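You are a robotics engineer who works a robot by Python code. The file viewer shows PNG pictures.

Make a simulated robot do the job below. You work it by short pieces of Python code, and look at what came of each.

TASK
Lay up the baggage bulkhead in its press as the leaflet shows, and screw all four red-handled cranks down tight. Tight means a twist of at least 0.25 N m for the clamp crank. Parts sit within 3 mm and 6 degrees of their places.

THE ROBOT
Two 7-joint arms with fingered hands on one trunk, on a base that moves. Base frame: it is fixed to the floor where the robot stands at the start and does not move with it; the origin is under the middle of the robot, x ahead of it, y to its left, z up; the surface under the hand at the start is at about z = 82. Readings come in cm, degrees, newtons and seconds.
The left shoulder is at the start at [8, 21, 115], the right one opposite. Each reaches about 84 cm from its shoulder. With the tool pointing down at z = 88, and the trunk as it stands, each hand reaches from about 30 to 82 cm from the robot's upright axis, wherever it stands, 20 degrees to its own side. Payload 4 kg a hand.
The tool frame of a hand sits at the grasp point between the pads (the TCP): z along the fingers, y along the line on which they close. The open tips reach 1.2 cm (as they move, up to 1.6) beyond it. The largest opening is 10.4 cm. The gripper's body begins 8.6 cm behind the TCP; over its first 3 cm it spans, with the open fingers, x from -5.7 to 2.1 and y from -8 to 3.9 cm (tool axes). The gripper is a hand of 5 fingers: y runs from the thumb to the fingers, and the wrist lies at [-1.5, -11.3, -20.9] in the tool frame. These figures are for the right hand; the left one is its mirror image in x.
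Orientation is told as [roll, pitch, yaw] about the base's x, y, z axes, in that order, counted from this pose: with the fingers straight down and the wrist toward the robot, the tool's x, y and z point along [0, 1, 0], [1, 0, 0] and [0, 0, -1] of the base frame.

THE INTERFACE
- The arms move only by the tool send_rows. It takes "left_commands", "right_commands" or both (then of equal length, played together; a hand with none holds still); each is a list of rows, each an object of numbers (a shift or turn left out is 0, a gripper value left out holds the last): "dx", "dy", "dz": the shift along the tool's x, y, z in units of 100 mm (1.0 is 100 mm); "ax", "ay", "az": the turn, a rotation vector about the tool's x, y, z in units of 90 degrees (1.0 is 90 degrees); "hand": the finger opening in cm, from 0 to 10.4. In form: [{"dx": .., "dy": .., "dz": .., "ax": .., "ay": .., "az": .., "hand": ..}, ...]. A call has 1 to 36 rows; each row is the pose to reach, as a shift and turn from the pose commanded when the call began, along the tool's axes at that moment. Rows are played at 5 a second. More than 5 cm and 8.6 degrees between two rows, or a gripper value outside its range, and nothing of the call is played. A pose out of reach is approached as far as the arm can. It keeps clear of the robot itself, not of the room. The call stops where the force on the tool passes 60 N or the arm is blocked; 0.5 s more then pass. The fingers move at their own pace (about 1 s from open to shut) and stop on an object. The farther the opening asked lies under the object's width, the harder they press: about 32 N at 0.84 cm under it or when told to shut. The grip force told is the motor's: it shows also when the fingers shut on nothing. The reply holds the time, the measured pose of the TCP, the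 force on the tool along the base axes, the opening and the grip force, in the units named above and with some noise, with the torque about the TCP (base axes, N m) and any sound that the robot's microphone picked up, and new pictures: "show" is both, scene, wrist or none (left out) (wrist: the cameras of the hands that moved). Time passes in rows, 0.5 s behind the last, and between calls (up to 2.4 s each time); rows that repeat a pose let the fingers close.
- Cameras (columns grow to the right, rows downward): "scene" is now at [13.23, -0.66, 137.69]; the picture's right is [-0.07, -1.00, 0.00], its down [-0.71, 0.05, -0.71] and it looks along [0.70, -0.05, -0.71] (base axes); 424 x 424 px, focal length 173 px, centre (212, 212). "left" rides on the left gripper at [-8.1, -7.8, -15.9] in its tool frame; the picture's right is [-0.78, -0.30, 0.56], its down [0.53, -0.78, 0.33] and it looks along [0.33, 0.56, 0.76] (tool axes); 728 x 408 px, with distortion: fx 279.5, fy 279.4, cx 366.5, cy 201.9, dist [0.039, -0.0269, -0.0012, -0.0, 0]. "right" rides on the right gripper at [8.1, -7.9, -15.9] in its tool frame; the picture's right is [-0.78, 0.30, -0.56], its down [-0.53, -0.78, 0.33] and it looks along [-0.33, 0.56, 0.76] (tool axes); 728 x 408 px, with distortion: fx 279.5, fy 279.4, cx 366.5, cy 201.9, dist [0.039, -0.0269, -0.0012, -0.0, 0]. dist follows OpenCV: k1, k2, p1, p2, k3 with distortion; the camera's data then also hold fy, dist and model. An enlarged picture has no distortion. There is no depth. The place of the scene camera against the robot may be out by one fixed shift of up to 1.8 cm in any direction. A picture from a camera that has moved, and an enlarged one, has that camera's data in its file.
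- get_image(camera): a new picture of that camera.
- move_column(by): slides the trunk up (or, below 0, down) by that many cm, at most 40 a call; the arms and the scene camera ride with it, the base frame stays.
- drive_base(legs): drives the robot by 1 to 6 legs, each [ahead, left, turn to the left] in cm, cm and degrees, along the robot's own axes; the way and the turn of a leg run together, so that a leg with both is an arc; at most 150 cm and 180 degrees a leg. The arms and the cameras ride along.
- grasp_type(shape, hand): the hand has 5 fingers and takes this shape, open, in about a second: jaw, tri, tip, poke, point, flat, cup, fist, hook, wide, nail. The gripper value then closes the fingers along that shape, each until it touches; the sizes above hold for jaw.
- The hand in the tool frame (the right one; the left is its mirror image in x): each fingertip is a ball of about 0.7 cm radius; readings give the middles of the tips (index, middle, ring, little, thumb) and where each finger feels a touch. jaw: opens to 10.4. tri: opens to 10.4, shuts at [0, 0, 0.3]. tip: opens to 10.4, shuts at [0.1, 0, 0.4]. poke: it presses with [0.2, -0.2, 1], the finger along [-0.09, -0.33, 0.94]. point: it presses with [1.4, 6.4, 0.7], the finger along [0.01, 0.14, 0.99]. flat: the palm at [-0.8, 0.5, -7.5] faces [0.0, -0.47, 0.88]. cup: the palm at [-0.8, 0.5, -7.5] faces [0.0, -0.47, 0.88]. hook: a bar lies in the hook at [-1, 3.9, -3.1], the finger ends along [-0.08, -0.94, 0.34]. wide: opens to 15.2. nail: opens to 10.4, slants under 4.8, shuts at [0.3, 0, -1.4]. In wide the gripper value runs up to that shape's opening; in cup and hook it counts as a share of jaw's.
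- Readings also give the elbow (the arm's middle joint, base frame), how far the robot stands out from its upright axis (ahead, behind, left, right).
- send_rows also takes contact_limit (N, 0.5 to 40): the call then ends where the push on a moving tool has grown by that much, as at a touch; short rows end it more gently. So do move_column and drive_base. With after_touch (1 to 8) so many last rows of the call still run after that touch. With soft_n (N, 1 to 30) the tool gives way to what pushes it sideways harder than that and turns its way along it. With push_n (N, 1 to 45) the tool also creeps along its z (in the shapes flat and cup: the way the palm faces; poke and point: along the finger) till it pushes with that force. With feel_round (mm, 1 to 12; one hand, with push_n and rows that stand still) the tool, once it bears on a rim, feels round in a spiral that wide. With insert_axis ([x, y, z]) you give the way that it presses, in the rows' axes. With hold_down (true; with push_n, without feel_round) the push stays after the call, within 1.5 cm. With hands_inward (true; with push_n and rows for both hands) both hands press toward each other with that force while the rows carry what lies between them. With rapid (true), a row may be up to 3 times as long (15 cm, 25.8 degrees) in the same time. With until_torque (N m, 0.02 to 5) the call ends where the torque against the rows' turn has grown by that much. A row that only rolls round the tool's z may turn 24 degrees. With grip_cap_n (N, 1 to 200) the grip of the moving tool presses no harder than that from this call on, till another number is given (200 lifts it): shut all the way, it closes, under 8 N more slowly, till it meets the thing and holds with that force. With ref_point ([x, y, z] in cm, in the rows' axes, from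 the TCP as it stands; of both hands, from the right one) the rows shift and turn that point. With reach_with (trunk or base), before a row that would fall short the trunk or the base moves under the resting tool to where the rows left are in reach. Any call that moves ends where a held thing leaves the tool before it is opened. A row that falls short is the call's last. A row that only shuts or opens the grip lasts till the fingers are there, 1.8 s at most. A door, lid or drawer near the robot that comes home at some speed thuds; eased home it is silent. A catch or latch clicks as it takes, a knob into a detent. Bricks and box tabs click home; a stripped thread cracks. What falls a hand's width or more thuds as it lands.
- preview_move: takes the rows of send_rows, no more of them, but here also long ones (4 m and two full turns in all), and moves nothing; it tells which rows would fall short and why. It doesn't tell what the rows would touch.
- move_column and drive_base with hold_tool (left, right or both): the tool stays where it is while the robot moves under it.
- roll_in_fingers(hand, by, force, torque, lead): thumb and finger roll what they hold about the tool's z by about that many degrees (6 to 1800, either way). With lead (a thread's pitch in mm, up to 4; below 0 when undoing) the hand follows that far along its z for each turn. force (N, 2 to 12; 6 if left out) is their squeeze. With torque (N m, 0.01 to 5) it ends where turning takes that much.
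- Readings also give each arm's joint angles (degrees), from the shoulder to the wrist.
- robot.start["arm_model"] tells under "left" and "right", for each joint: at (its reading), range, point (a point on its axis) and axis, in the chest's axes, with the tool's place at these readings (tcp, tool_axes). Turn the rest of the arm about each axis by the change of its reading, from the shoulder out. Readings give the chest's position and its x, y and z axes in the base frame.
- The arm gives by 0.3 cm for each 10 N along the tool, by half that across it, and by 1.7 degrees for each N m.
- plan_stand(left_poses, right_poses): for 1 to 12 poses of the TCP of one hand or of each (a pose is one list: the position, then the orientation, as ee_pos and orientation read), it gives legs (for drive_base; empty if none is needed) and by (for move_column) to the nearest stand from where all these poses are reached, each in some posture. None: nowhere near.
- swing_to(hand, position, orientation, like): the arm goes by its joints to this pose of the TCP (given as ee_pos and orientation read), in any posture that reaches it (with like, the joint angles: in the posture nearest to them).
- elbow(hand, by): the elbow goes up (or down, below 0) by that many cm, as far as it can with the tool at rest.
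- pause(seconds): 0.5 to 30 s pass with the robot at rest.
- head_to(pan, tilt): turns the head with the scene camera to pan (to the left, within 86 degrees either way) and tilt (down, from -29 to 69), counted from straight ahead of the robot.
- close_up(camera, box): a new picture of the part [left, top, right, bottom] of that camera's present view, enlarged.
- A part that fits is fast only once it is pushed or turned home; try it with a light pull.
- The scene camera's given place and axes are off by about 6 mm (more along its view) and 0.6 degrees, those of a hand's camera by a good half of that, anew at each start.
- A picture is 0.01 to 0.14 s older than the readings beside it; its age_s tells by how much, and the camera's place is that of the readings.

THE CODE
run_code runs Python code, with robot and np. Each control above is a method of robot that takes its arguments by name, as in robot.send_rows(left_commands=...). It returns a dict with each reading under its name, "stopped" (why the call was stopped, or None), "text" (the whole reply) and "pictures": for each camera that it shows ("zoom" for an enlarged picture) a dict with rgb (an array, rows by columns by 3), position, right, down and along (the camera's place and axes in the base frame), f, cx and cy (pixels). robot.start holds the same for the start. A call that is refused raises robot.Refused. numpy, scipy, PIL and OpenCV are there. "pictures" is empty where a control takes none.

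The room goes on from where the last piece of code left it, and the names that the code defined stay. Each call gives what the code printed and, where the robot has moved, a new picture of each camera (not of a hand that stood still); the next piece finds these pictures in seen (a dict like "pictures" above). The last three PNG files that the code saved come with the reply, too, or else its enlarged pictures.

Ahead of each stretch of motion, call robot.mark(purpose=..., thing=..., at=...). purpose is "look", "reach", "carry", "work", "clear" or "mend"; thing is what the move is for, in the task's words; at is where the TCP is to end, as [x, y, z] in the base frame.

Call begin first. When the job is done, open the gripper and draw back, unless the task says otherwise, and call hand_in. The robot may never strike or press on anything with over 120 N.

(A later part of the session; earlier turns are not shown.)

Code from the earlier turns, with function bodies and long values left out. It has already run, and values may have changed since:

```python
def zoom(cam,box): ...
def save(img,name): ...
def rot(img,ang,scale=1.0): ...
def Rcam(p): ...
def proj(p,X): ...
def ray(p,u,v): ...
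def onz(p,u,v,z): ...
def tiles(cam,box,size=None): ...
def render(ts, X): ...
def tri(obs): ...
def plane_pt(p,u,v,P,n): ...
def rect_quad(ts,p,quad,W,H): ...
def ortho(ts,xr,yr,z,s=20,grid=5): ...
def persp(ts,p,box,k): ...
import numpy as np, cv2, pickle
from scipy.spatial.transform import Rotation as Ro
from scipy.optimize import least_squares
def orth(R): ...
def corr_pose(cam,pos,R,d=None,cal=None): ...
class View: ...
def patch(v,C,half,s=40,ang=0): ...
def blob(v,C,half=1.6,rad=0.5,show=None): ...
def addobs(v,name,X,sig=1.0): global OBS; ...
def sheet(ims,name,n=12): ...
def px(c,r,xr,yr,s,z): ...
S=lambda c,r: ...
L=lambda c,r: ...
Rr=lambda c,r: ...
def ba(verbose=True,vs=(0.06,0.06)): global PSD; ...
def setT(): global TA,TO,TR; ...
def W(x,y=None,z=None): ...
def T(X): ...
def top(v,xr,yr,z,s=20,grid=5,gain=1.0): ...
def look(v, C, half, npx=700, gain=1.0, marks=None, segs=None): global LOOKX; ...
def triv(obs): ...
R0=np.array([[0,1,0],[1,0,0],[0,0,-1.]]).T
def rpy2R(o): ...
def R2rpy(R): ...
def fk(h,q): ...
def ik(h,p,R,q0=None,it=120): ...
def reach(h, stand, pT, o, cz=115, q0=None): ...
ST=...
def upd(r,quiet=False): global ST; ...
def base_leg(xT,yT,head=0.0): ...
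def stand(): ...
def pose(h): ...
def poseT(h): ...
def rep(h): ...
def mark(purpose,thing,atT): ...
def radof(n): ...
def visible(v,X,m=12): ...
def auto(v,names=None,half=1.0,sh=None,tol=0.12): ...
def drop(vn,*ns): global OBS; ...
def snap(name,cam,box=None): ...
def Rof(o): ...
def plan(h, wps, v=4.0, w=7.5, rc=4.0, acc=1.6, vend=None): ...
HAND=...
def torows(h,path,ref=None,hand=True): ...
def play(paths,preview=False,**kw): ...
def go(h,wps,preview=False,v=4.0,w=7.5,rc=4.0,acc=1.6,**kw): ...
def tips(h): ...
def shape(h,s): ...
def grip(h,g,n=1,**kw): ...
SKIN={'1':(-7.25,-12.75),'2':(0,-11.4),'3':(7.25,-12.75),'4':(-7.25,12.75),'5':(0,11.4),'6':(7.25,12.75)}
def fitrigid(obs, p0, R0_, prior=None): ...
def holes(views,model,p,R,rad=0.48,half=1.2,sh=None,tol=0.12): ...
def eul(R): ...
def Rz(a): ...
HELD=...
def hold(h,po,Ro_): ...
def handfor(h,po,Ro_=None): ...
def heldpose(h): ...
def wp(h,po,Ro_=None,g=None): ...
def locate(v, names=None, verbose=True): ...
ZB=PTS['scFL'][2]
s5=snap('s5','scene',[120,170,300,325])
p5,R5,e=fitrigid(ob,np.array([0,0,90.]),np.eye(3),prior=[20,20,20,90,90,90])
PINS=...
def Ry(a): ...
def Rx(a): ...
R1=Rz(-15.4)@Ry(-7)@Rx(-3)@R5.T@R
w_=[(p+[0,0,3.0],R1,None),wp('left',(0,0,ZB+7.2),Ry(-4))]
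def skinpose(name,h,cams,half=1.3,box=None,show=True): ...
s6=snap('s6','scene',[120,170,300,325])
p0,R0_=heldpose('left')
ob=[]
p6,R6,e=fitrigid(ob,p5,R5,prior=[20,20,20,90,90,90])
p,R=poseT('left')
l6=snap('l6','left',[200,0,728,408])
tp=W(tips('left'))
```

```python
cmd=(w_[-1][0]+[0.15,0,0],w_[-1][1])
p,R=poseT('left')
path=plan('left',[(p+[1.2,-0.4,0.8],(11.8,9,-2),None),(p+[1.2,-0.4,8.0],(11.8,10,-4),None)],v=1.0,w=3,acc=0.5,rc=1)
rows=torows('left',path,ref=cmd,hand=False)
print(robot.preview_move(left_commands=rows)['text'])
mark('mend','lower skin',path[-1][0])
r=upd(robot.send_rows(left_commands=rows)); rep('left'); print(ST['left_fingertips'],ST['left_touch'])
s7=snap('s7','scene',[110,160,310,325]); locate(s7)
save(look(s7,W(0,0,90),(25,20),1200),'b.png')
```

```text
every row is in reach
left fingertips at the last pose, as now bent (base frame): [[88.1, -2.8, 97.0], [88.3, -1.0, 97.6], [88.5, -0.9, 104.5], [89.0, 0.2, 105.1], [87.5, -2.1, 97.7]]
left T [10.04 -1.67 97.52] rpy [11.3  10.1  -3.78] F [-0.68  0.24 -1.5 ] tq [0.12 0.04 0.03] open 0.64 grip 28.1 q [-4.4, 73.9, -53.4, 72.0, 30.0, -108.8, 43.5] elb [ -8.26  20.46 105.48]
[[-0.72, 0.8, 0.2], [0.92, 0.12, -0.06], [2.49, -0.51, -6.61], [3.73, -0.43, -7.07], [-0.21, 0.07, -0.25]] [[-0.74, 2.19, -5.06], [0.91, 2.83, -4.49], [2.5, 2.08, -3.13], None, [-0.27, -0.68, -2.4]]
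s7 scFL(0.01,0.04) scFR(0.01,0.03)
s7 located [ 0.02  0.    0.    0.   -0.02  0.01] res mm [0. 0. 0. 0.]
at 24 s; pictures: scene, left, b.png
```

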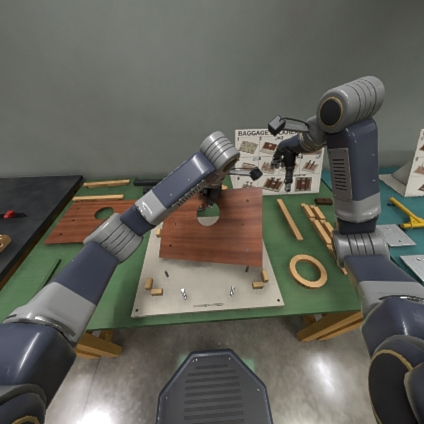

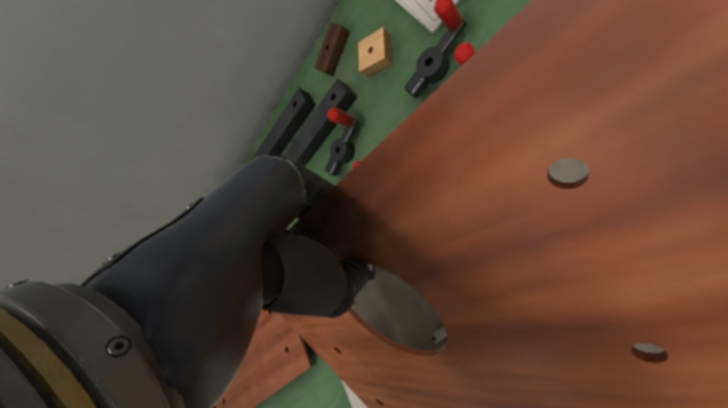

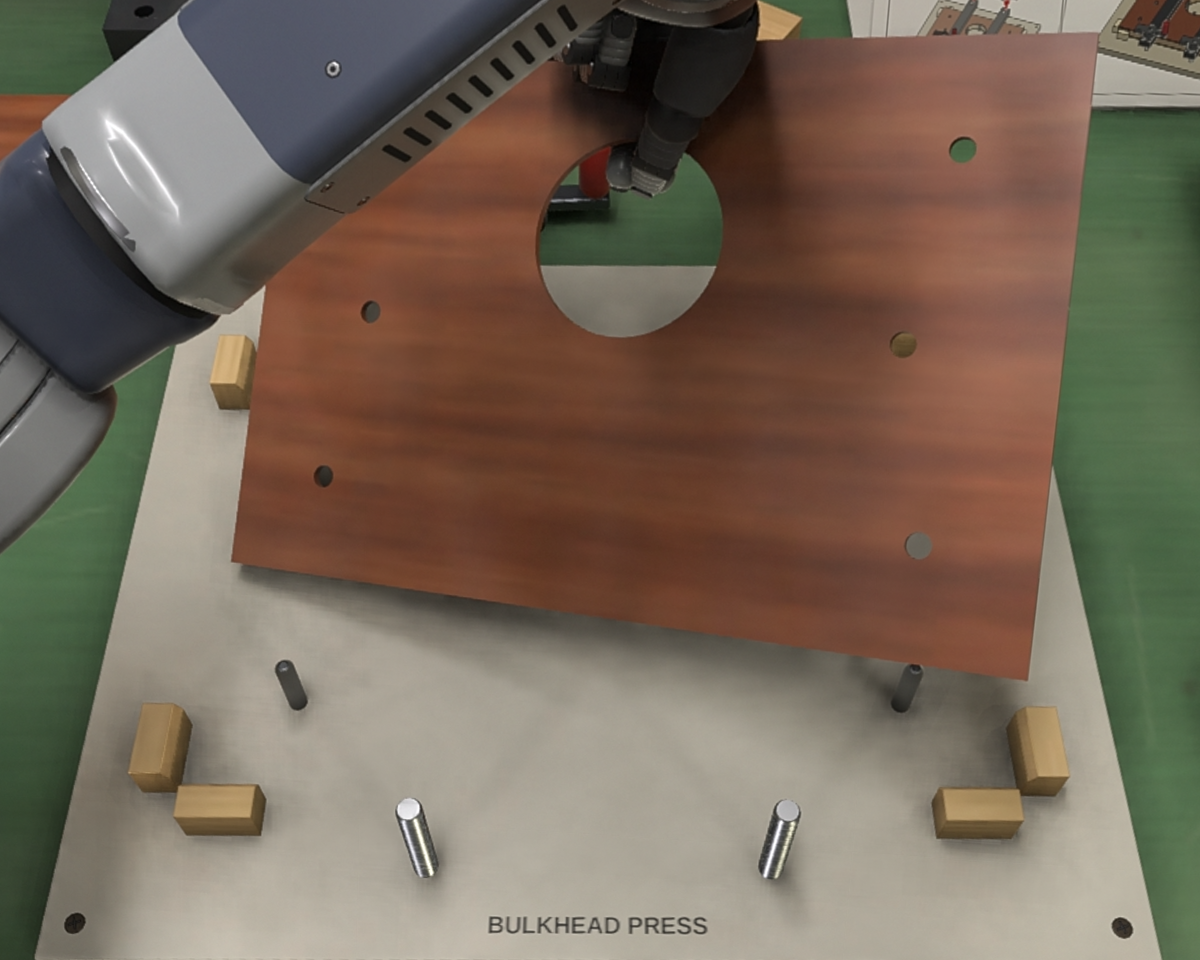

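```python
def manual(v,lst,p0,R0_):
    ob=[(v,v.n(LOOKX(*c)),q) for q,c in lst]
    p,R,e=fitrigid(ob,p0,R0_,prior=[20,20,20,90,90,90]); print(p,eul(R),e.ravel())
    for q in [(-11.5,17,-.4),(11.5,17,-.4),(11.5,-17,-.4),(-11.5,-17,-.4)]: print(q,p+R@np.array(q))
    for x,y in PINS: print((x,y),(np.array([x,y,ZB+3.3])-p)@R)
    for x,y in [(14.3,6.8),(14.3,-6.8)]: print((x,y),(np.array([x,y,ZB+6.15])-p)@R)
    ph,Rh=poseT('left')
    print((tips('left')-p)@R)
    print([((ph+Rh@np.array(t))-p)@R for t in ST['left_touch'] if t is not None])
    return p,R
look(s7,W(0,0,90),(25,20),1200)
p7,R7=manual(s7,[((-7.25,-12.75,0),(918,545)),((0,-11.4,0),(903,344)),((7.25,-12.75,0),(962,149)),((-7.25,12.75,0),(323,475)),((0,11.4,0),(370,311)),((-11.5,-17,0),(1027,680)),((11.5,-17,0),(1098,32)),((-11.5,17,0),(231,560))],p6,R6)
```

```text
[ 3.61 -0.63 95.55] [-17.69 -33.13  -7.67] [-0.04 -0.04 -0.04  0.1   0.11  0.12  0.15  0.02 -0.01 -0.23 -0.17 -0.08  0.08 -0.14 -0.06  0.38]
(-11.5, 17, -0.4) [-0.78 16.18 84.62]
(11.5, 17, -0.4) [18.3  13.61 97.19]
(11.5, -17, -0.4) [  8.38 -17.73 105.84]
(-11.5, -17, -0.4) [-10.71 -15.16  93.27]
(7.25, 12.75) [-3.09 15.54 -3.5 ]
(0, 11.4) [-8.95 12.18 -0.56]
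(-7.25, 12.75) [-15.12  11.31   3.39]
(7.25, -12.75) [ -0.23  -7.97 -12.96]
(0, -11.4) [-6.4  -8.84 -9.01]
(-7.25, -12.75) [-12.27 -12.2   -6.06]
(0.1, 0) [-7.59  1.7  -4.83]
(7.14, 0) [-1.75  3.76 -8.18]
(3.62, 3.52) [-5.07  5.97 -5.2 ]
(3.62, -3.52) [-4.28 -0.52 -7.81]
(14.3, 6.8) [ 4.99 11.39 -6.79]
(14.3, -6.8) [  6.51  -1.15 -11.83]
[[ 6.92  0.07 -2.84]
 [ 6.73  1.23 -1.48]
 [10.87 -0.11  3.7 ]
 [11.34  0.82  4.51]
 [ 6.74  0.15 -1.86]]
[array([11.52, -1.62, -0.48]), array([11.72,  0.23, -0.46]), array([10.38,  1.96, -0.08]), array([ 7.66, -0.95, -0.09])]
at 24 s; pictures: none, as the robot has not moved
```

```python
gl=np.array([9.6,-0.8,-0.25])
G0=p7+R7@gl; Rt=Rz(-3)@Ry(-11.5); G1=np.array([6.8,0,ZB+3.3+0.4+6.8*np.tan(np.radians(11.5))])+Rt@gl
p,R=poseT('left'); gt0=R.T@(G0-p); gt1=np.array([-0.15,0.8,-3.0]); print(G0,G1,gt0)
a0=np.arctan2(G0[2]-87.1,G0[0]); a1=np.arctan2(G1[2]-87.1,G1[0]); r0_=np.hypot(G0[2]-87.1,G0[0]); r1_=np.hypot(G1[2]-87.1,G1[0])
w_=[]
for t in (0.33,0.66,1.0):
    a=a0+(a1-a0)*t; rr=r0_+(r1_-r0_)*t*t; G=np.array([rr*np.cos(a),G0[1]+(G1[1]-G0[1])*t,87.1+rr*np.sin(a)])
    Rh=rpy2R(R2rpy(R)*(1-t)+np.array([10,-2,0])*t); w_.append((G-Rh@(gt0*(1-t)+gt1*t),Rh,None))
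print([w[0] for w in w_])
mark('mend','lower skin',w_[-1][0])
r=go('left',w_,v=0.9,w=3,acc=0.4,rc=2,contact_limit=6,grip_cap_n=10)
print(ST['left_fingertips'],ST['left_touch'])
s8=snap('s8','scene',[110,160,310,325]); locate(s8)
save(look(s8,W(3,0,88),(25,20),1200),'b.png')
```

```text
[ 11.46  -2.53 100.8 ] [16.2  -1.29 90.57] [-0.06  0.87 -3.57]
[array([12.89, -1.34, 94.7 ]), array([14.76, -1.  , 91.32]), array([15.5 , -0.63, 87.61])]
| left joints allow a turn about the tool's z of: [110.0, -70.0]
left T [15.5  -0.63 87.59] rpy [10.5  -2.5  -0.28] F [ 0.46 -1.84  2.5 ] tq [ 0.31 -0.08  0.  ] open 0.85 grip 10.4 q [-0.1, 61.9, -62.2, 70.5, 14.8, -88.6, 51.6] elb [-10.64  22.88  99.85]
[[-0.8, 1.13, 0.32], [0.96, 0.58, 0.27], [2.52, -0.42, -6.6], [3.73, -0.43, -7.07], [-0.21, -0.38, 0.05]] [[-0.97, 2.34, -3.69], [0.98, 2.84, -3.04], [2.77, 1.21, -3.36], None, [-0.32, -1.39, -3.08]]
s8 scFL(0.02,0.03) scFR(0.01,0.02) scBR(0.01,0.02)
s8 located [ 0.01  0.01  0.   -0.   -0.01  0.01] res mm [ 0.    0.01 -0.01 -0.    0.01 -0.  ]
at 30 s; pictures: scene, left, b.png
```

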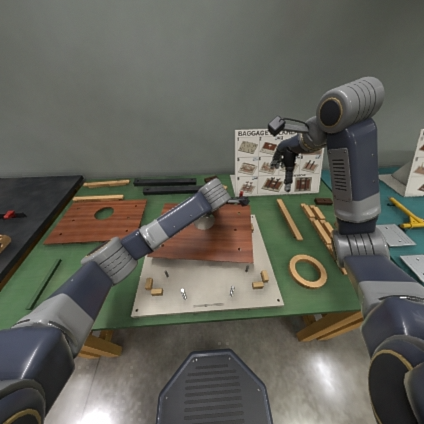

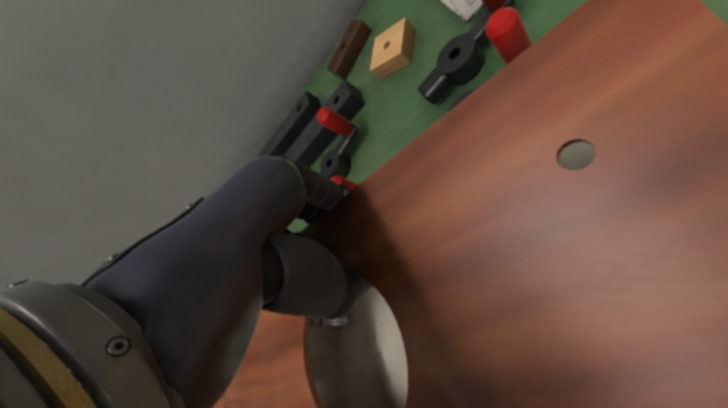

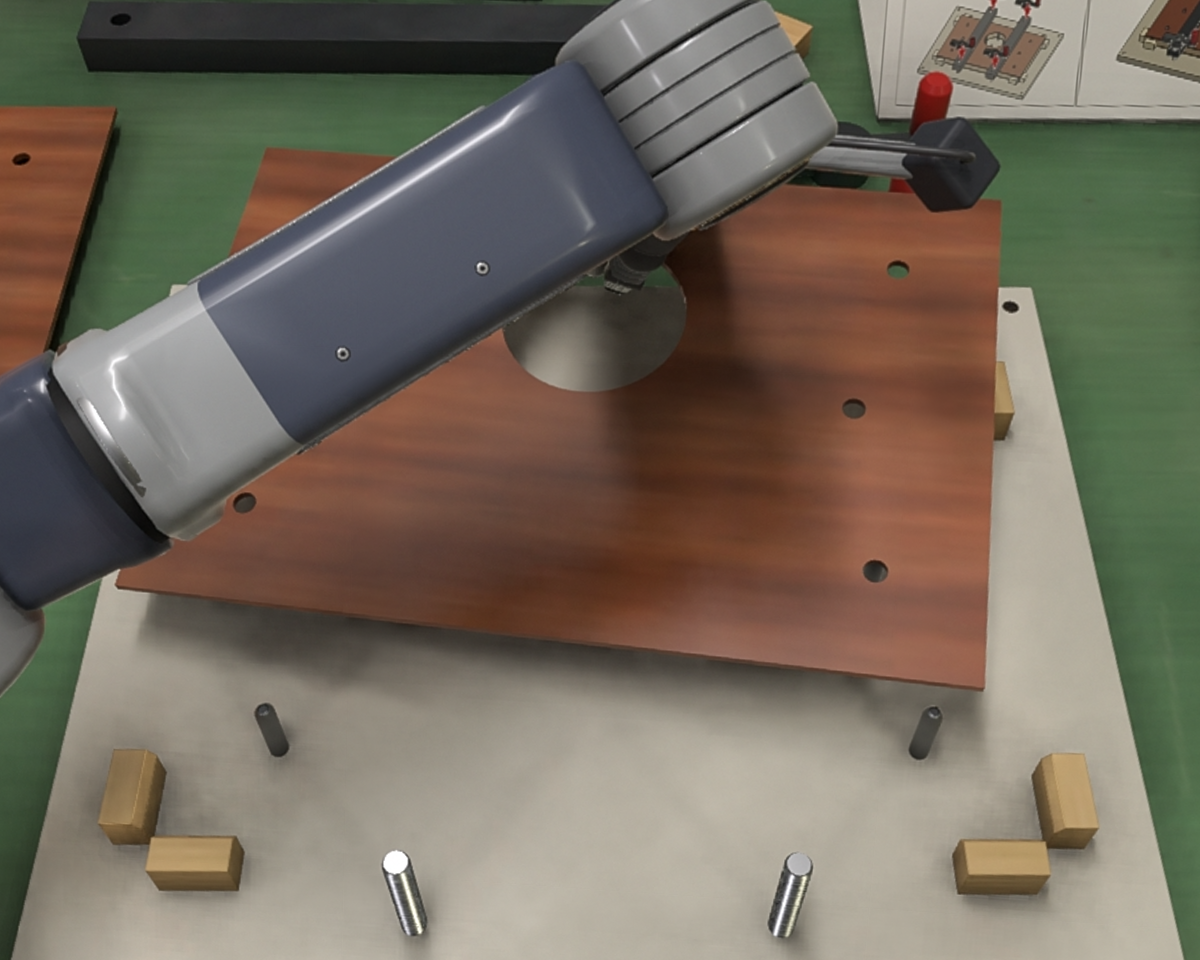

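```python
look(s8,W(3,0,88),(25,20),1200)
p8,R8=manual(s8,[((-7.25,-12.75,0),(875,571)),((0,-11.4,0),(853,408)),((7.25,-12.75,0),(898,268)),((-7.25,12.75,0),(244,502)),((-11.5,-17,0),(985,686)),((11.5,-17,0),(1002,200)),((-11.5,17,0),(115,585)),((11.5,17,0),(266,148))],np.array([6.8,0,88.9]),Rt)
print(tips('left'))
```

```text
[ 6.58  0.85 89.98] [-3.37 -6.81 -8.78] [ 0.05 -0.34  0.26 -0.1  -0.09  0.4   0.12  0.29 -0.03  0.29 -0.35 -0.17 -0.34 -0.05  0.25 -0.08]
(-11.5, 17, -0.4) [-1.95 19.32 87.23]
(11.5, 17, -0.4) [20.62 15.83 89.95]
(11.5, -17, -0.4) [ 15.2  -17.67  91.94]
(-11.5, -17, -0.4) [ -7.37 -14.19  89.21]
(7.25, 12.75) [-1.48 12.   -2.01]
(0, 11.4) [-8.39  9.51 -1.33]
(-7.25, 12.75) [-15.71   9.69  -0.44]
(7.25, -12.75) [  2.38 -13.13  -3.95]
(0, -11.4) [ -4.94 -12.96  -3.06]
(-7.25, -12.75) [-11.85 -15.44  -2.38]
(0.1, 0) [-6.57 -1.71 -2.2 ]
(7.14, 0) [ 0.34 -0.58 -2.96]
(3.62, 3.52) [-3.65  2.32 -2.32]
(3.62, -3.52) [-2.58 -4.61 -2.85]
(14.3, 6.8) [ 6.67  7.09 -0.39]
(14.3, -6.8) [ 8.74 -6.31 -1.43]
[[ 9.89 -0.42 -4.03]
 [ 9.12  1.18 -3.5 ]
 [ 8.62  0.84  3.59]
 [ 8.5   1.89  4.36]
 [ 8.35 -0.15 -3.52]]
[array([11.51, -1.37, -0.28]), array([11.68,  0.73, -0.45]), array([9.87, 2.12, 0.43]), array([ 7.68, -1.17, -0.46])]
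[[16.65 -1.36 87.18]
 [16.09  0.36 87.52]
 [14.79  0.65 94.51]
 [14.75  1.75 95.2 ]
 [15.13 -0.82 87.49]]
at 30 s; pictures: none, as the robot has not moved
```

```python
p,R=poseT('left')
mark('mend','lower skin',p+[0,0,8])
HAND['left']=0.85
rows=[dict(hand=h_) for h_ in (1.2,1.8,2.4,3.0,3.6,4.2,5.0,6.0,7.0,7.0)]
r=upd(robot.send_rows(left_commands=rows)); HAND['left']=7.0; rep('left'); print(ST['left_fingertips'],ST.get('left_touch'))
s9=snap('s9','scene',[110,160,310,325]); locate(s9)
save(look(s9,W(3,0,88),(25,20),1200),'b.png')
```

```text
left T [15.4  -0.6  87.72] rpy [10.3  -2.4   0.02] F [0.29 0.49 3.5 ] tq [ 0.05 -0.05 -0.01] open 6.96 grip 0.0 q [-0.1, 62.0, -61.9, 70.3, 15.0, -88.7, 51.7] elb [-10.78  23.01 100.22]
[[-0.92, 4.21, 0.35], [0.85, 4.28, 0.32], [2.59, -0.79, -5.61], [3.63, -0.83, -6.18], [0.06, -4.29, 0.23]] [None, None, [2.78, 2.45, -2.79], None, None]
s9 scFL(0.01,0.04) scFR(0.01,0.03) scBR(0.01,0.04)
s9 located [ 0.02  0.01  0.   -0.   -0.02  0.01] res mm [ 0.01 -0.01  0.01  0.01 -0.01 -0.01]
at 34 s; pictures: scene, left, b.png
```

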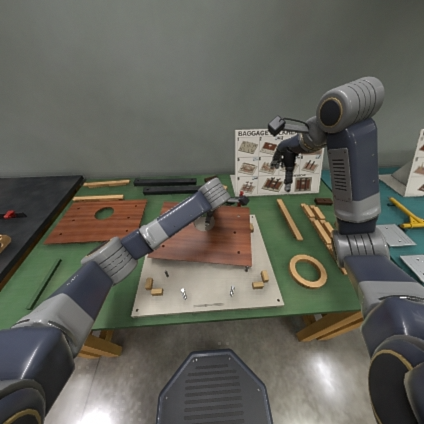

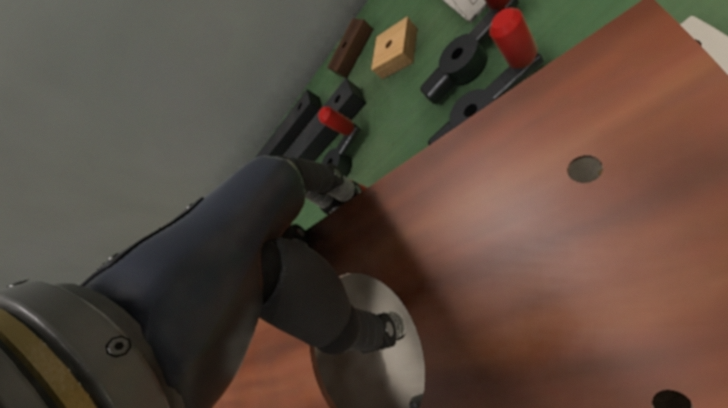

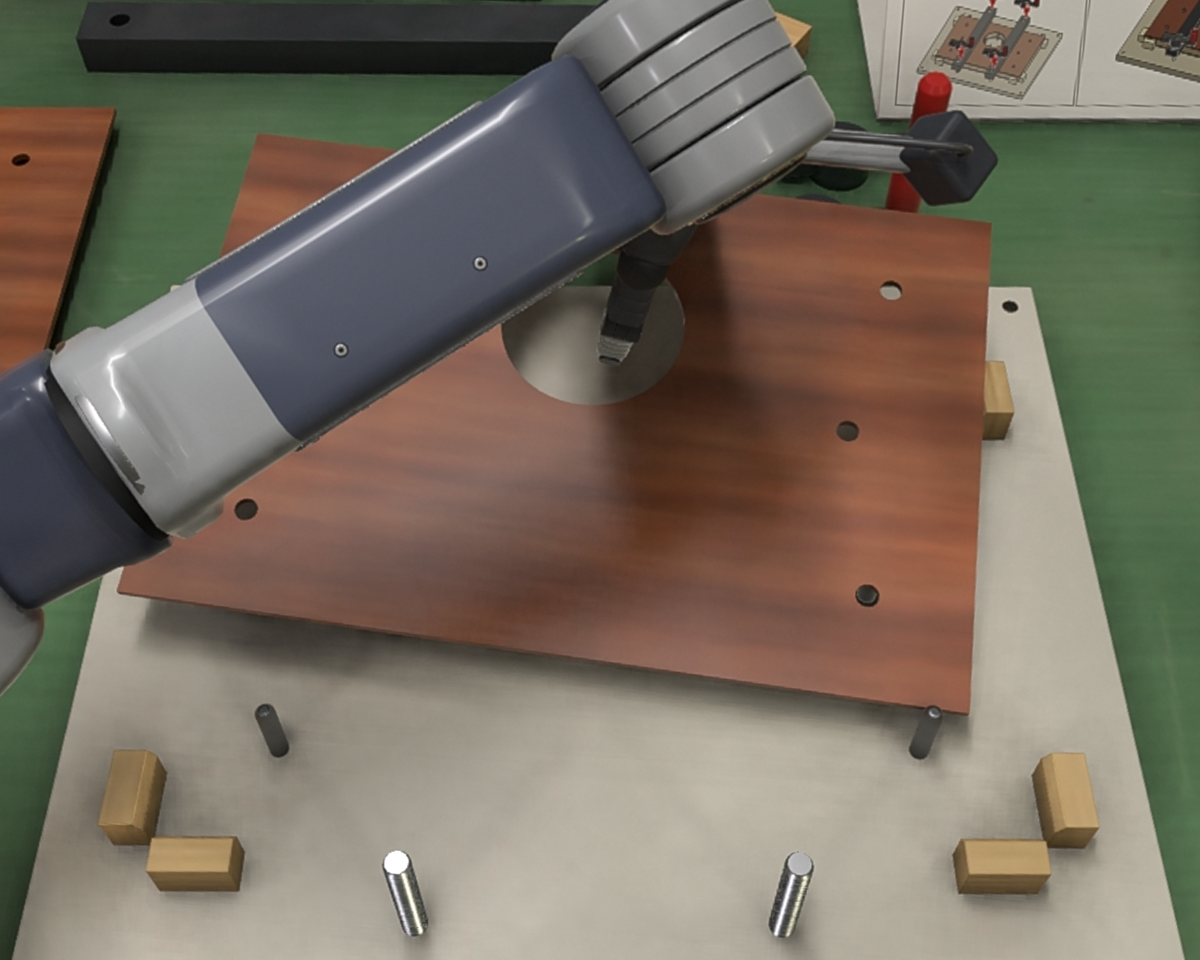

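```python
p,R=poseT('left')
mark('mend','lower skin',p+[0,0,9])
r=go('left',[(p+[0,-0.5,4.5],None,None),(p+[-3,6,10],(0,-8,-6),10.4)],v=2.0,acc=0.8,rc=1.5)
shape('left','tip'); shape('right','tip')
s10=snap('s10','scene',[110,160,310,325]); locate(s10)
l10=snap('l10','left',[230,0,728,408]); locate(l10)
sh=[]; p0=np.array([6.4,0.9,88.9]); R0g=Rz(-9)@Ry(-11.5)
ob=holes([s10,l10],SKIN,p0,R0g,sh=sh,half=1.3,rad=0.49); sheet(sh,'a.png')
pk,Rk,e=fitrigid(ob,p0,R0g); print('skin',pk,eul(Rk),e.ravel())
save(look(s10,W(3,0,88),(25,20),1200,marks=[W(pk+Rk@np.array([*q,0])) for q in list(SKIN.values())+[(11.5,17),(11.5,-17),(-11.5,17),(-11.5,-17)]]),'b.png')
```

```text
| left joints allow a turn about the tool's z of: [150.0, -140.0]
left T [12.45  5.46 97.46] rpy [-0.1  -8.   -5.98] F [ 0.22 -0.05  0.2 ] tq [0.02 0.01 0.  ] open 10.11 grip 0.0 q [17.8, 61.1, -55.0, 96.1, 24.3, -92.2, 42.6] elb [-12.72  30.59  99.19]
[[0.08, 5.75, 0.14], [0.92, -0.29, -4.2], [2.45, -0.77, -5.51], [3.63, -0.83, -6.18], [-0.07, -5.91, 0.22]] 9.18
[[0.0, 5.73, 0.17], [-0.85, -0.25, -4.29], [-2.55, -0.74, -5.04], [-3.77, -1.09, -5.59], [0.06, -5.9, 0.24]] 9.77
s10 scFL(0.02,0.03) scBL(0.02,0.03) scFR(0.01,0.03) scBR(0.02,0.03)
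s10 located [ 0.02  0.01 -0.01 -0.   -0.01  0.01] res mm [ 0.02  0.   -0.04  0.01 -0.02 -0.02  0.05  0.01]
l10 
l10 located [0. 0. 0. 0. 0. 0.] res mm []
skin [ 6.68  0.87 88.88] [ 1.55 -9.5  -8.59] [-0.17  0.25 -0.14  1.07 -0.27 -0.27  0.12  0.65  0.37 -1.43 -0.48 -0.18]
at 42 s; pictures: scene, right, left, a.png, b.png
```

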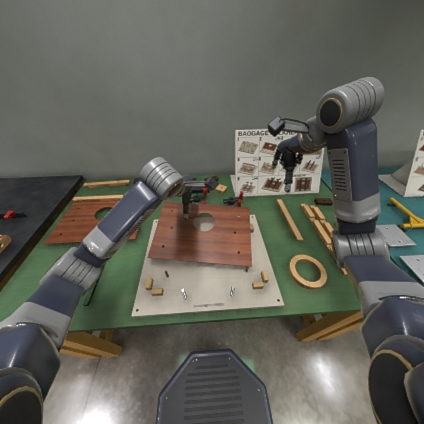

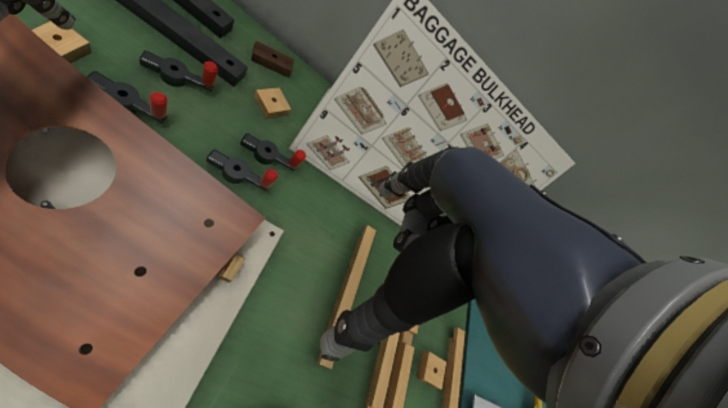

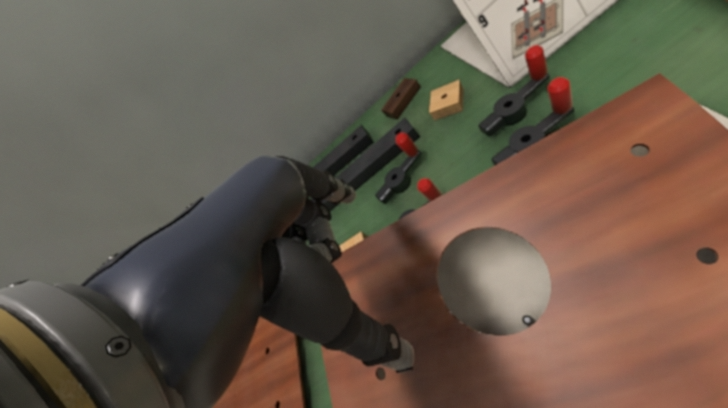

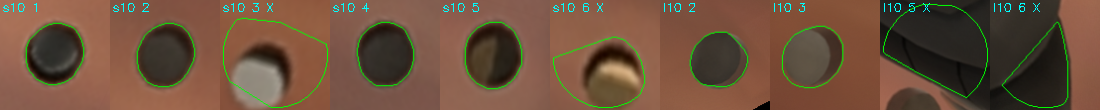

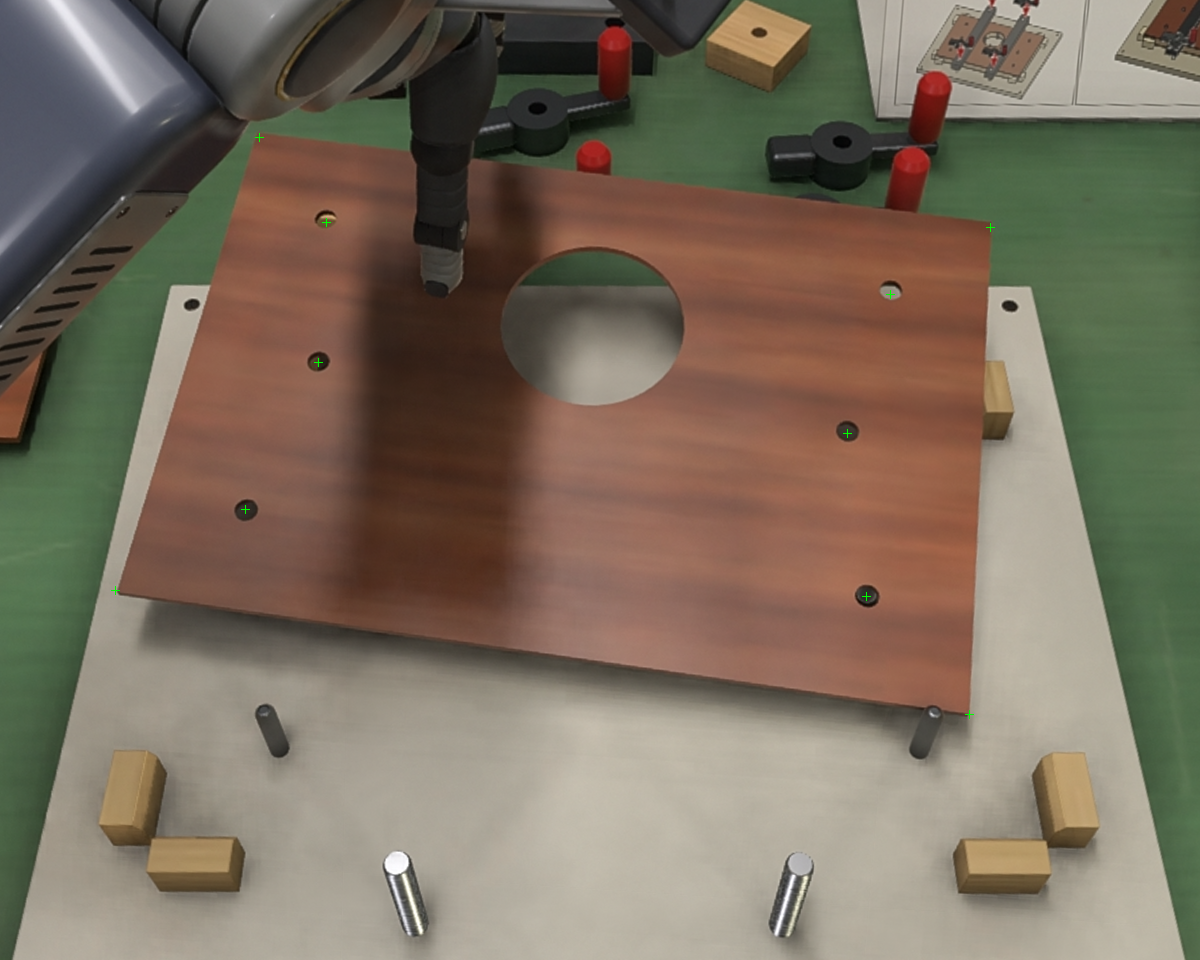

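```python
lib11=r'''
def ring_fit(v,C,rad,half=0.5,N=None,s=60,show=None):
    # circle of radius rad in the plane through C (normal N, world); edge found from outside by colour change
    C=np.array(C,float); N=np.array([0,0,1.]) if N is None else np.array(N,float)
    e1=np.cross([0,1,0.],N); e1/=np.linalg.norm(e1); e2=np.cross(N,e1)
    h=rad+half+0.45; g=h-(np.arange(int(2*h*s))+0.5)/s
    X=C+g[:,None,None]*e1+g[None,:,None]*e2
    im=render(v.ts(),X); L=np.log(cv2.GaussianBlur(im.astype(np.float32),(0,0),1.3)+12)
    gx=cv2.Sobel(L,cv2.CV_32F,1,0,ksize=3); gy=cv2.Sobel(L,cv2.CV_32F,0,1,ksize=3)
    th=np.linspace(0,2*np.pi,72,endpoint=False); cs,sn=np.cos(th),np.sin(th); c0=(len(g)-1)/2
    def rgrad(cx,cy,r):
        u=(cx[...,None]+r*s*cs).astype(np.float32).reshape(-1,72); w=(cy[...,None]+r*s*sn).astype(np.float32).reshape(-1,72)
        d=cv2.remap(gx,u,w,cv2.INTER_LINEAR)*cs[None,:,None]+cv2.remap(gy,u,w,cv2.INTER_LINEAR)*sn[None,:,None]
        return np.linalg.norm(d,axis=-1)
    o=np.arange(-half*s,half*s+1,1.5); cx,cy=np.meshgrid(c0+o,c0+o)
    sc=np.sqrt(rgrad(cx,cy,rad)).mean(-1); k=np.argmax(sc); cx,cy=cx.ravel()[k],cy.ravel()[k]
    rs=np.arange(rad-0.09,rad+0.09,0.25/s)
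    G=np.array([rgrad(np.array(cx),np.array(cy),r)[0] for r in rs]); re=rs[G.argmax(0)]; wt=G.max(0); wt=np.minimum(wt/np.median(wt),1)
    f=least_squares(lambda x:(x[0]*cs+x[1]*sn+x[2]-re)*wt,[0,0,rad],loss='cauchy',f_scale=0.012)
    cx+=f.x[0]*s; cy+=f.x[1]*s; inl=(np.abs(f.x[0]*cs+f.x[1]*sn+f.x[2]-re)<0.025).mean()
    if show is not None:
        im=np.ascontiguousarray(im); cv2.circle(im,(int(cx*16),int(cy*16)),int(f.x[2]*s*16),(0,255,0),1,cv2.LINE_AA,4); show.append(cv2.resize(im,(130,130)))
    return C+(c0-cy)/s*e1+(c0-cx)/s*e2,f.x[2],inl
def holes2(views,model,p,R,rad=0.485,half=0.6,sh=None,minin=0.6):
    obs=[]
    for v in views:
        for k,q in model.items():
            q=np.array(list(q)+[0]*(3-len(q)),float); X=W(p+R@q)
            if not visible(v,X): continue
            s=[]; C,r,inl=ring_fit(v,X,rad,half,TR@R[:,2],show=s); ok=inl>=minin and abs(r-rad)<0.05
            if sh is not None:
                cv2.putText(s[0],'%s %s %.2f %.2f%s'%(v.name,k,r,inl,'' if ok else ' X'),(1,11),0,0.36,(0,255,255),1); sh.append(s[0])
            if ok: obs.append((v,v.n(C),q))
    return obs
'''
open('lib11.py','w').write(lib11); exec(lib11)
r10=snap('r10','right',[0,100,330,408]); locate(r10)
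sh=[]; ob=holes2([s10,l10,r10],SKIN,pk,Rk,sh=sh); sheet(sh,'a.png',7)
pk,Rk,e=fitrigid(ob,pk,Rk); print('skin',pk,eul(Rk),e.ravel())
```

```text
r10 scBR(0.10,-0.03)
r10 located [-0.04  0.04 -0.02  0.03  0.03  0.01] res mm [-0.01  0.01]
skin [ 6.66  0.85 88.98] [  1.82 -10.41  -8.38] [ 0.27  0.18  0.09  0.22 -0.08  0.22 -0.06 -0.07 -0.04  0.09 -0.11 -0.08 -0.01 -2.36 -0.43 -1.56  0.07 -0.92  0.07  0.2  -0.52  0.15 -0.28 -0.06]
at 45 s; pictures: a.png
```

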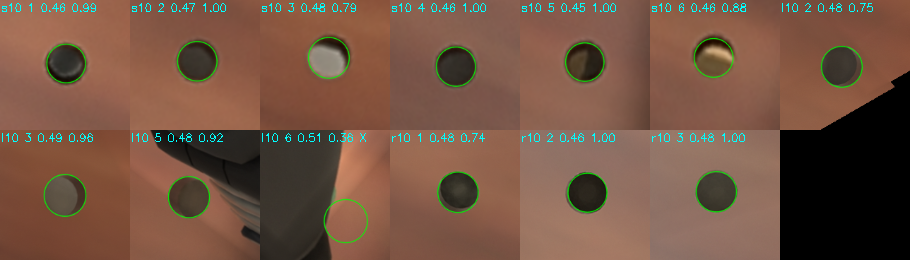

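```python
sh=[]
auto(l10,['ck2','ck3','ck4','lb2','db2','br1b','br2b','B1','B2','B3'],sh=sh); 
l11=snap('l11','left',[230,0,728,408]); auto(l11,['ck2','ck3','ck4','lb2','db2','br1b','br2b','B1','B2','B3'],sh=sh); sheet(sh,'a.png')
print(l10.pos0,l11.pos0,np.degrees(Ro.from_matrix(l10.R0@l11.R0.T).as_rotvec()))
print([t['age_s'] for t in l10.raw][:3],[t['age_s'] for t in l11.raw][:3])
ob=holes2([s10,l11,r10],SKIN,pk,Rk)
pk,Rk,e=fitrigid(ob,pk,Rk); print('skin',pk,eul(Rk),e.ravel())
```

```text
l10 ck2(-0.15,0.08) ck3(-0.14,0.12) ck4(-0.17,0.12) lb2(-0.19,0.10) db2(-0.19,0.08) br1b(-0.16,0.09) br2b(-0.16,0.07) B2(-0.07,0.07)
l11 ck2(-0.15,0.08) ck3(-0.14,0.12) ck4(-0.17,0.12) lb2(-0.19,0.10) db2(-0.19,0.08) br1b(-0.16,0.08) br2b(-0.17,0.07) B2(-0.07,0.07)
[ 79.63   0.42 112.17] [ 79.63   0.42 112.17] [ 0.  0. -0.]
[0.053, 0.033, 0.023] [0.044, 0.024, 0.038]
skin [ 6.66  0.85 88.99] [  1.81 -10.41  -8.38] [ 0.26  0.17  0.11  0.22 -0.08  0.21 -0.05 -0.06 -0.02  0.07 -0.12 -0.08 -0.02 -2.35 -0.43 -1.56  0.08 -0.92  0.06  0.22 -0.53  0.16 -0.31 -0.06]
at 50 s; pictures: a.png
```

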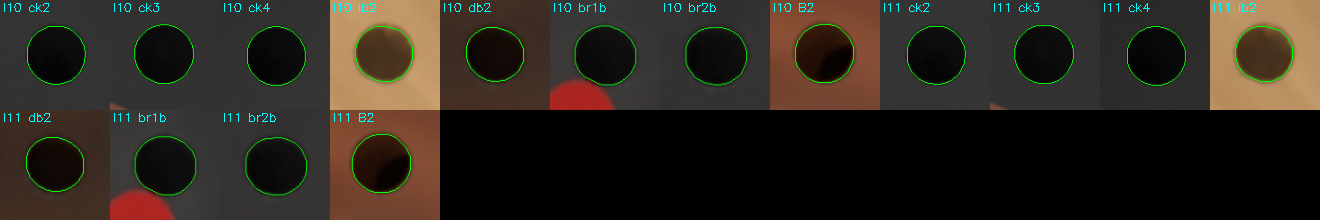

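```python
ob=holes2([s10,r10],SKIN,pk,Rk); pk,Rk,e=fitrigid(ob,pk,Rk); print('skin',pk,eul(Rk),e.ravel())
def side(h,p,R,gap,dz=0.0,x=0.0):
    s=1 if h=='left' else -1
    return p+R@np.array([x,s*(17+0.65+gap),-0.25+dz]),R@Rx(-10*s)@R0
paths={}
for h in ('left','right'):
    a,Ra=side(h,pk,Rk,2.0,5.5); b,_=side(h,pk,Rk,0.7)
    paths[h]=plan(h,[(a,Ra,10.4),(b,Ra,10.4)],v=3,acc=1.0,rc=2.5); print(h,b,R2rpy(Ra),len(paths[h]))
play(paths,preview=True)
mark('mend','lower skin',paths['right'][-1][0])
r=play(paths)
for h in paths: print((tips(h)-pk)@Rk)
```

```text
skin [ 6.69  0.85 88.97] [  1.66 -10.44  -8.43] [ 0.17  0.01  0.08  0.05 -0.04  0.02  0.07 -0.13  0.1   0.06  0.07 -0.04  0.06 -0.02 -0.45 -0.02 -0.18 -0.18]
left [ 9.33 19.01 89.24] [ -8.34 -10.44  -8.43] 11
right [  4.14 -17.31  88.2 ] [ 11.66 -10.44  -8.43] 12
12 rows: every row is in reach
left fingertips at the last pose, as now bent (base frame): [[97.3, 16.2, 90.2], [91.5, 20.4, 93.8], [91.7, 22.1, 94.3], [92.0, 23.3, 94.8], [86.6, 20.7, 88.1]]
right fingertips at the last pose, as now bent (base frame): [[83.3, -17.5, 89.1], [76.3, -16.6, 92.5], [75.2, -18.1, 92.9], [74.5, -19.1, 93.4], [72.6, -13.1, 87.0]]
| left joints allow a turn about the tool's z of: [190.0, -70.0] / right joints allow a turn about the tool's z of: [50.0, -230.0]
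left T [ 9.21 19.17 89.35] rpy [ -8.2  -10.1   -8.38] F [ 0.39  0.1  -1.  ] tq [ 0.07 -0.02 -0.01] open 10.01 grip 0.1 q [51.5, 36.6, -57.0, 106.1, 33.1, -74.6, 14.5] elb [-27.16  35.57  90.39]
right T [  3.98 -17.29  88.21] rpy [ 11.4  -10.3   -8.08] F [0.24 0.27 0.2 ] tq [ 0.03 -0.    0.01] open 10.1 grip 0.1 q [50.3, 18.4, -57.8, 119.6, 8.9, -80.4, 26.3] elb [-32.87 -28.52  86.16]
[[ 5.26 18.49 -0.49]
 [-0.43 20.24  4.34]
 [-0.86 21.85  4.89]
 [-0.92 23.13  5.35]
 [-6.25 18.4  -0.32]]
[[  5.69 -18.28  -0.52]
 [ -0.42 -20.01   4.23]
 [ -0.81 -21.84   4.8 ]
 [ -0.93 -22.99   5.32]
 [ -6.17 -18.37  -0.39]]
at 56 s; pictures: scene, right, left
```

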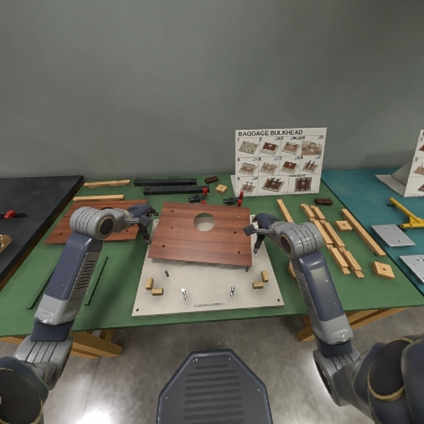

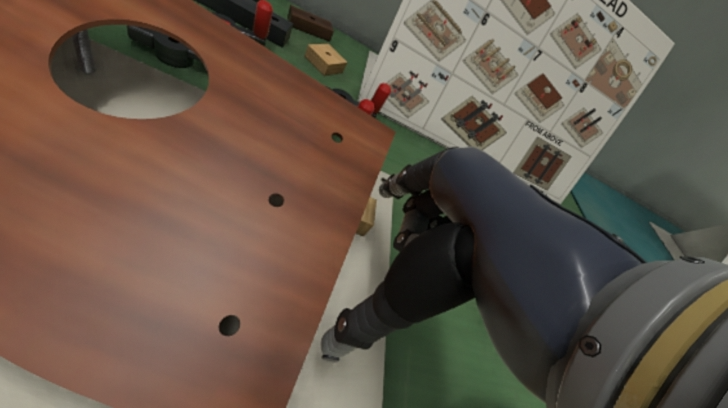

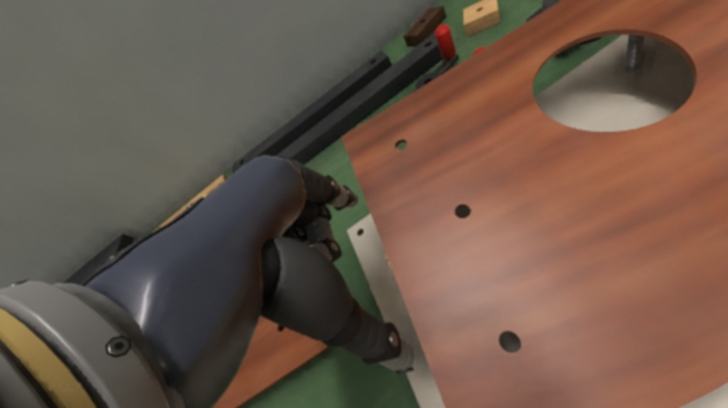

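```python
s12=snap('s12','scene',[20,120,424,325]); locate(s12)
save(top(s12,(-22,32),(-68,-22),83.92,s=24,grid=2),'a.png')
mark('mend','lower skin',poseT('right')[0])
r=upd(robot.send_rows(left_commands=[{}]*8,right_commands=[{}]*8,push_n=7,hands_inward=True))
print(r['text'])
for h in ('left','right'): rep(h); print((tips(h)-pk)@Rk)
```

```text
s12 scFL(0.01,0.03) scBL(0.01,0.02) scFR(0.01,0.03) scBR(0.01,0.03)
s12 located [ 0.03 -0.01 -0.01  0.01 -0.    0.  ] res mm [ 0.01 -0.01 -0.04 -0.   -0.   -0.02  0.03  0.03]
time: 58.0
left_ee_pos: [91.69, 17.91, 89.41]
left_orientation: [-7.9, -10.0, -22.3]
left_force: [3.4, 7.5, -0.6]
left_mean force: [1.31, 4.09, -0.12]
left_wrist_torque: [0.01, -0.04, -0.1]
left_opening: 9.69
left_gripper_force: 0.0
left_shape: tip
left_fingertips: [[0.12, 5.99, 0.22], [0.96, -0.34, -4.7], [2.45, -0.77, -5.51], [3.63, -0.83, -6.18], [0.18, -5.87, 0.02]]
left_touch: [[-0.48, 6.02, 0.12], -, -, -, [-0.44, -5.94, 0.12]]
left_joint angles: [50.2, 36.1, -57.3, 106.7, 31.1, -75.0, 16.0]
left_elbow: [60.85, 43.38, 90.01]
right_ee_pos: [78.46, -14.58, 88.17]
right_orientation: [11.3, -10.6, -23.0]
right_force: [-3.1, -7.6, -0.3]
right_mean force: [-1.41, -3.9, -0.48]
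right_wrist_torque: [-0.01, -0.05, 0.0]
right_opening: 9.6
right_gripper_force: 0.1
right_shape: tip
right_fingertips: [[0.0, 5.61, 0.24], [-0.87, -0.29, -4.65], [-2.58, -0.69, -5.53], [-3.62, -0.82, -6.23], [-0.18, -5.95, 0.04]]
right_touch: [[0.55, 5.54, 0.09], -, -, -, [0.44, -6.05, 0.22]]
right_joint angles: [48.0, 18.8, -58.0, 119.2, 6.7, -80.5, 29.1]
right_elbow: [40.11, -17.01, 85.97]
left joints allow a turn about the tool's z of: [190.0, -70.0]
right joints allow a turn about the tool's z of: [50.0, -230.0]
trunk travel left (down, up): [-52.5, 31.5]
robot x, y, heading: [34.87, 13.73, -14.3]
stands out: [60.7, 27.0, 41.9, 34.5]
chest position: [35.33, 13.51, 114.89]
chest axes: [[0.9685, -0.249, -0.0022], [0.249, 0.9685, -0.0002], [0.0021, -0.0003, 1.0]]
head pan, tilt: [-3.9, 44.9]
left T [ 9.2  18.35 89.41] rpy [ -7.9  -10.    -8.18] F [ 1.47  8.1  -0.6 ] tq [ 0.02 -0.04 -0.1 ] open 9.69 grip 0.0 q [50.2, 36.1, -57.3, 106.7, 31.1, -75.0, 16.0] elb [-26.92  35.52  90.01]
[[ 5.99 17.79 -0.35]
 [-0.31 19.41  4.42]
 [-0.74 21.01  4.97]
 [-0.8  22.28  5.44]
 [-5.87 17.83 -0.07]]
right T [  4.3  -16.39  88.17] rpy [ 11.3  -10.6   -8.88] F [-1.15 -8.13 -0.3 ] tq [ 0.   -0.05  0.  ] open 9.6 grip 0.1 q [48.0, 18.8, -58.0, 119.2, 6.7, -80.5, 29.1] elb [-32.3  -28.1   85.97]
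[[  5.63 -17.42  -0.53]
 [ -0.3  -19.04   4.13]
 [ -0.72 -20.87   4.71]
 [ -0.86 -22.01   5.23]
 [ -5.93 -17.54  -0.4 ]]
at 58 s; pictures: scene, right, left, a.png
```

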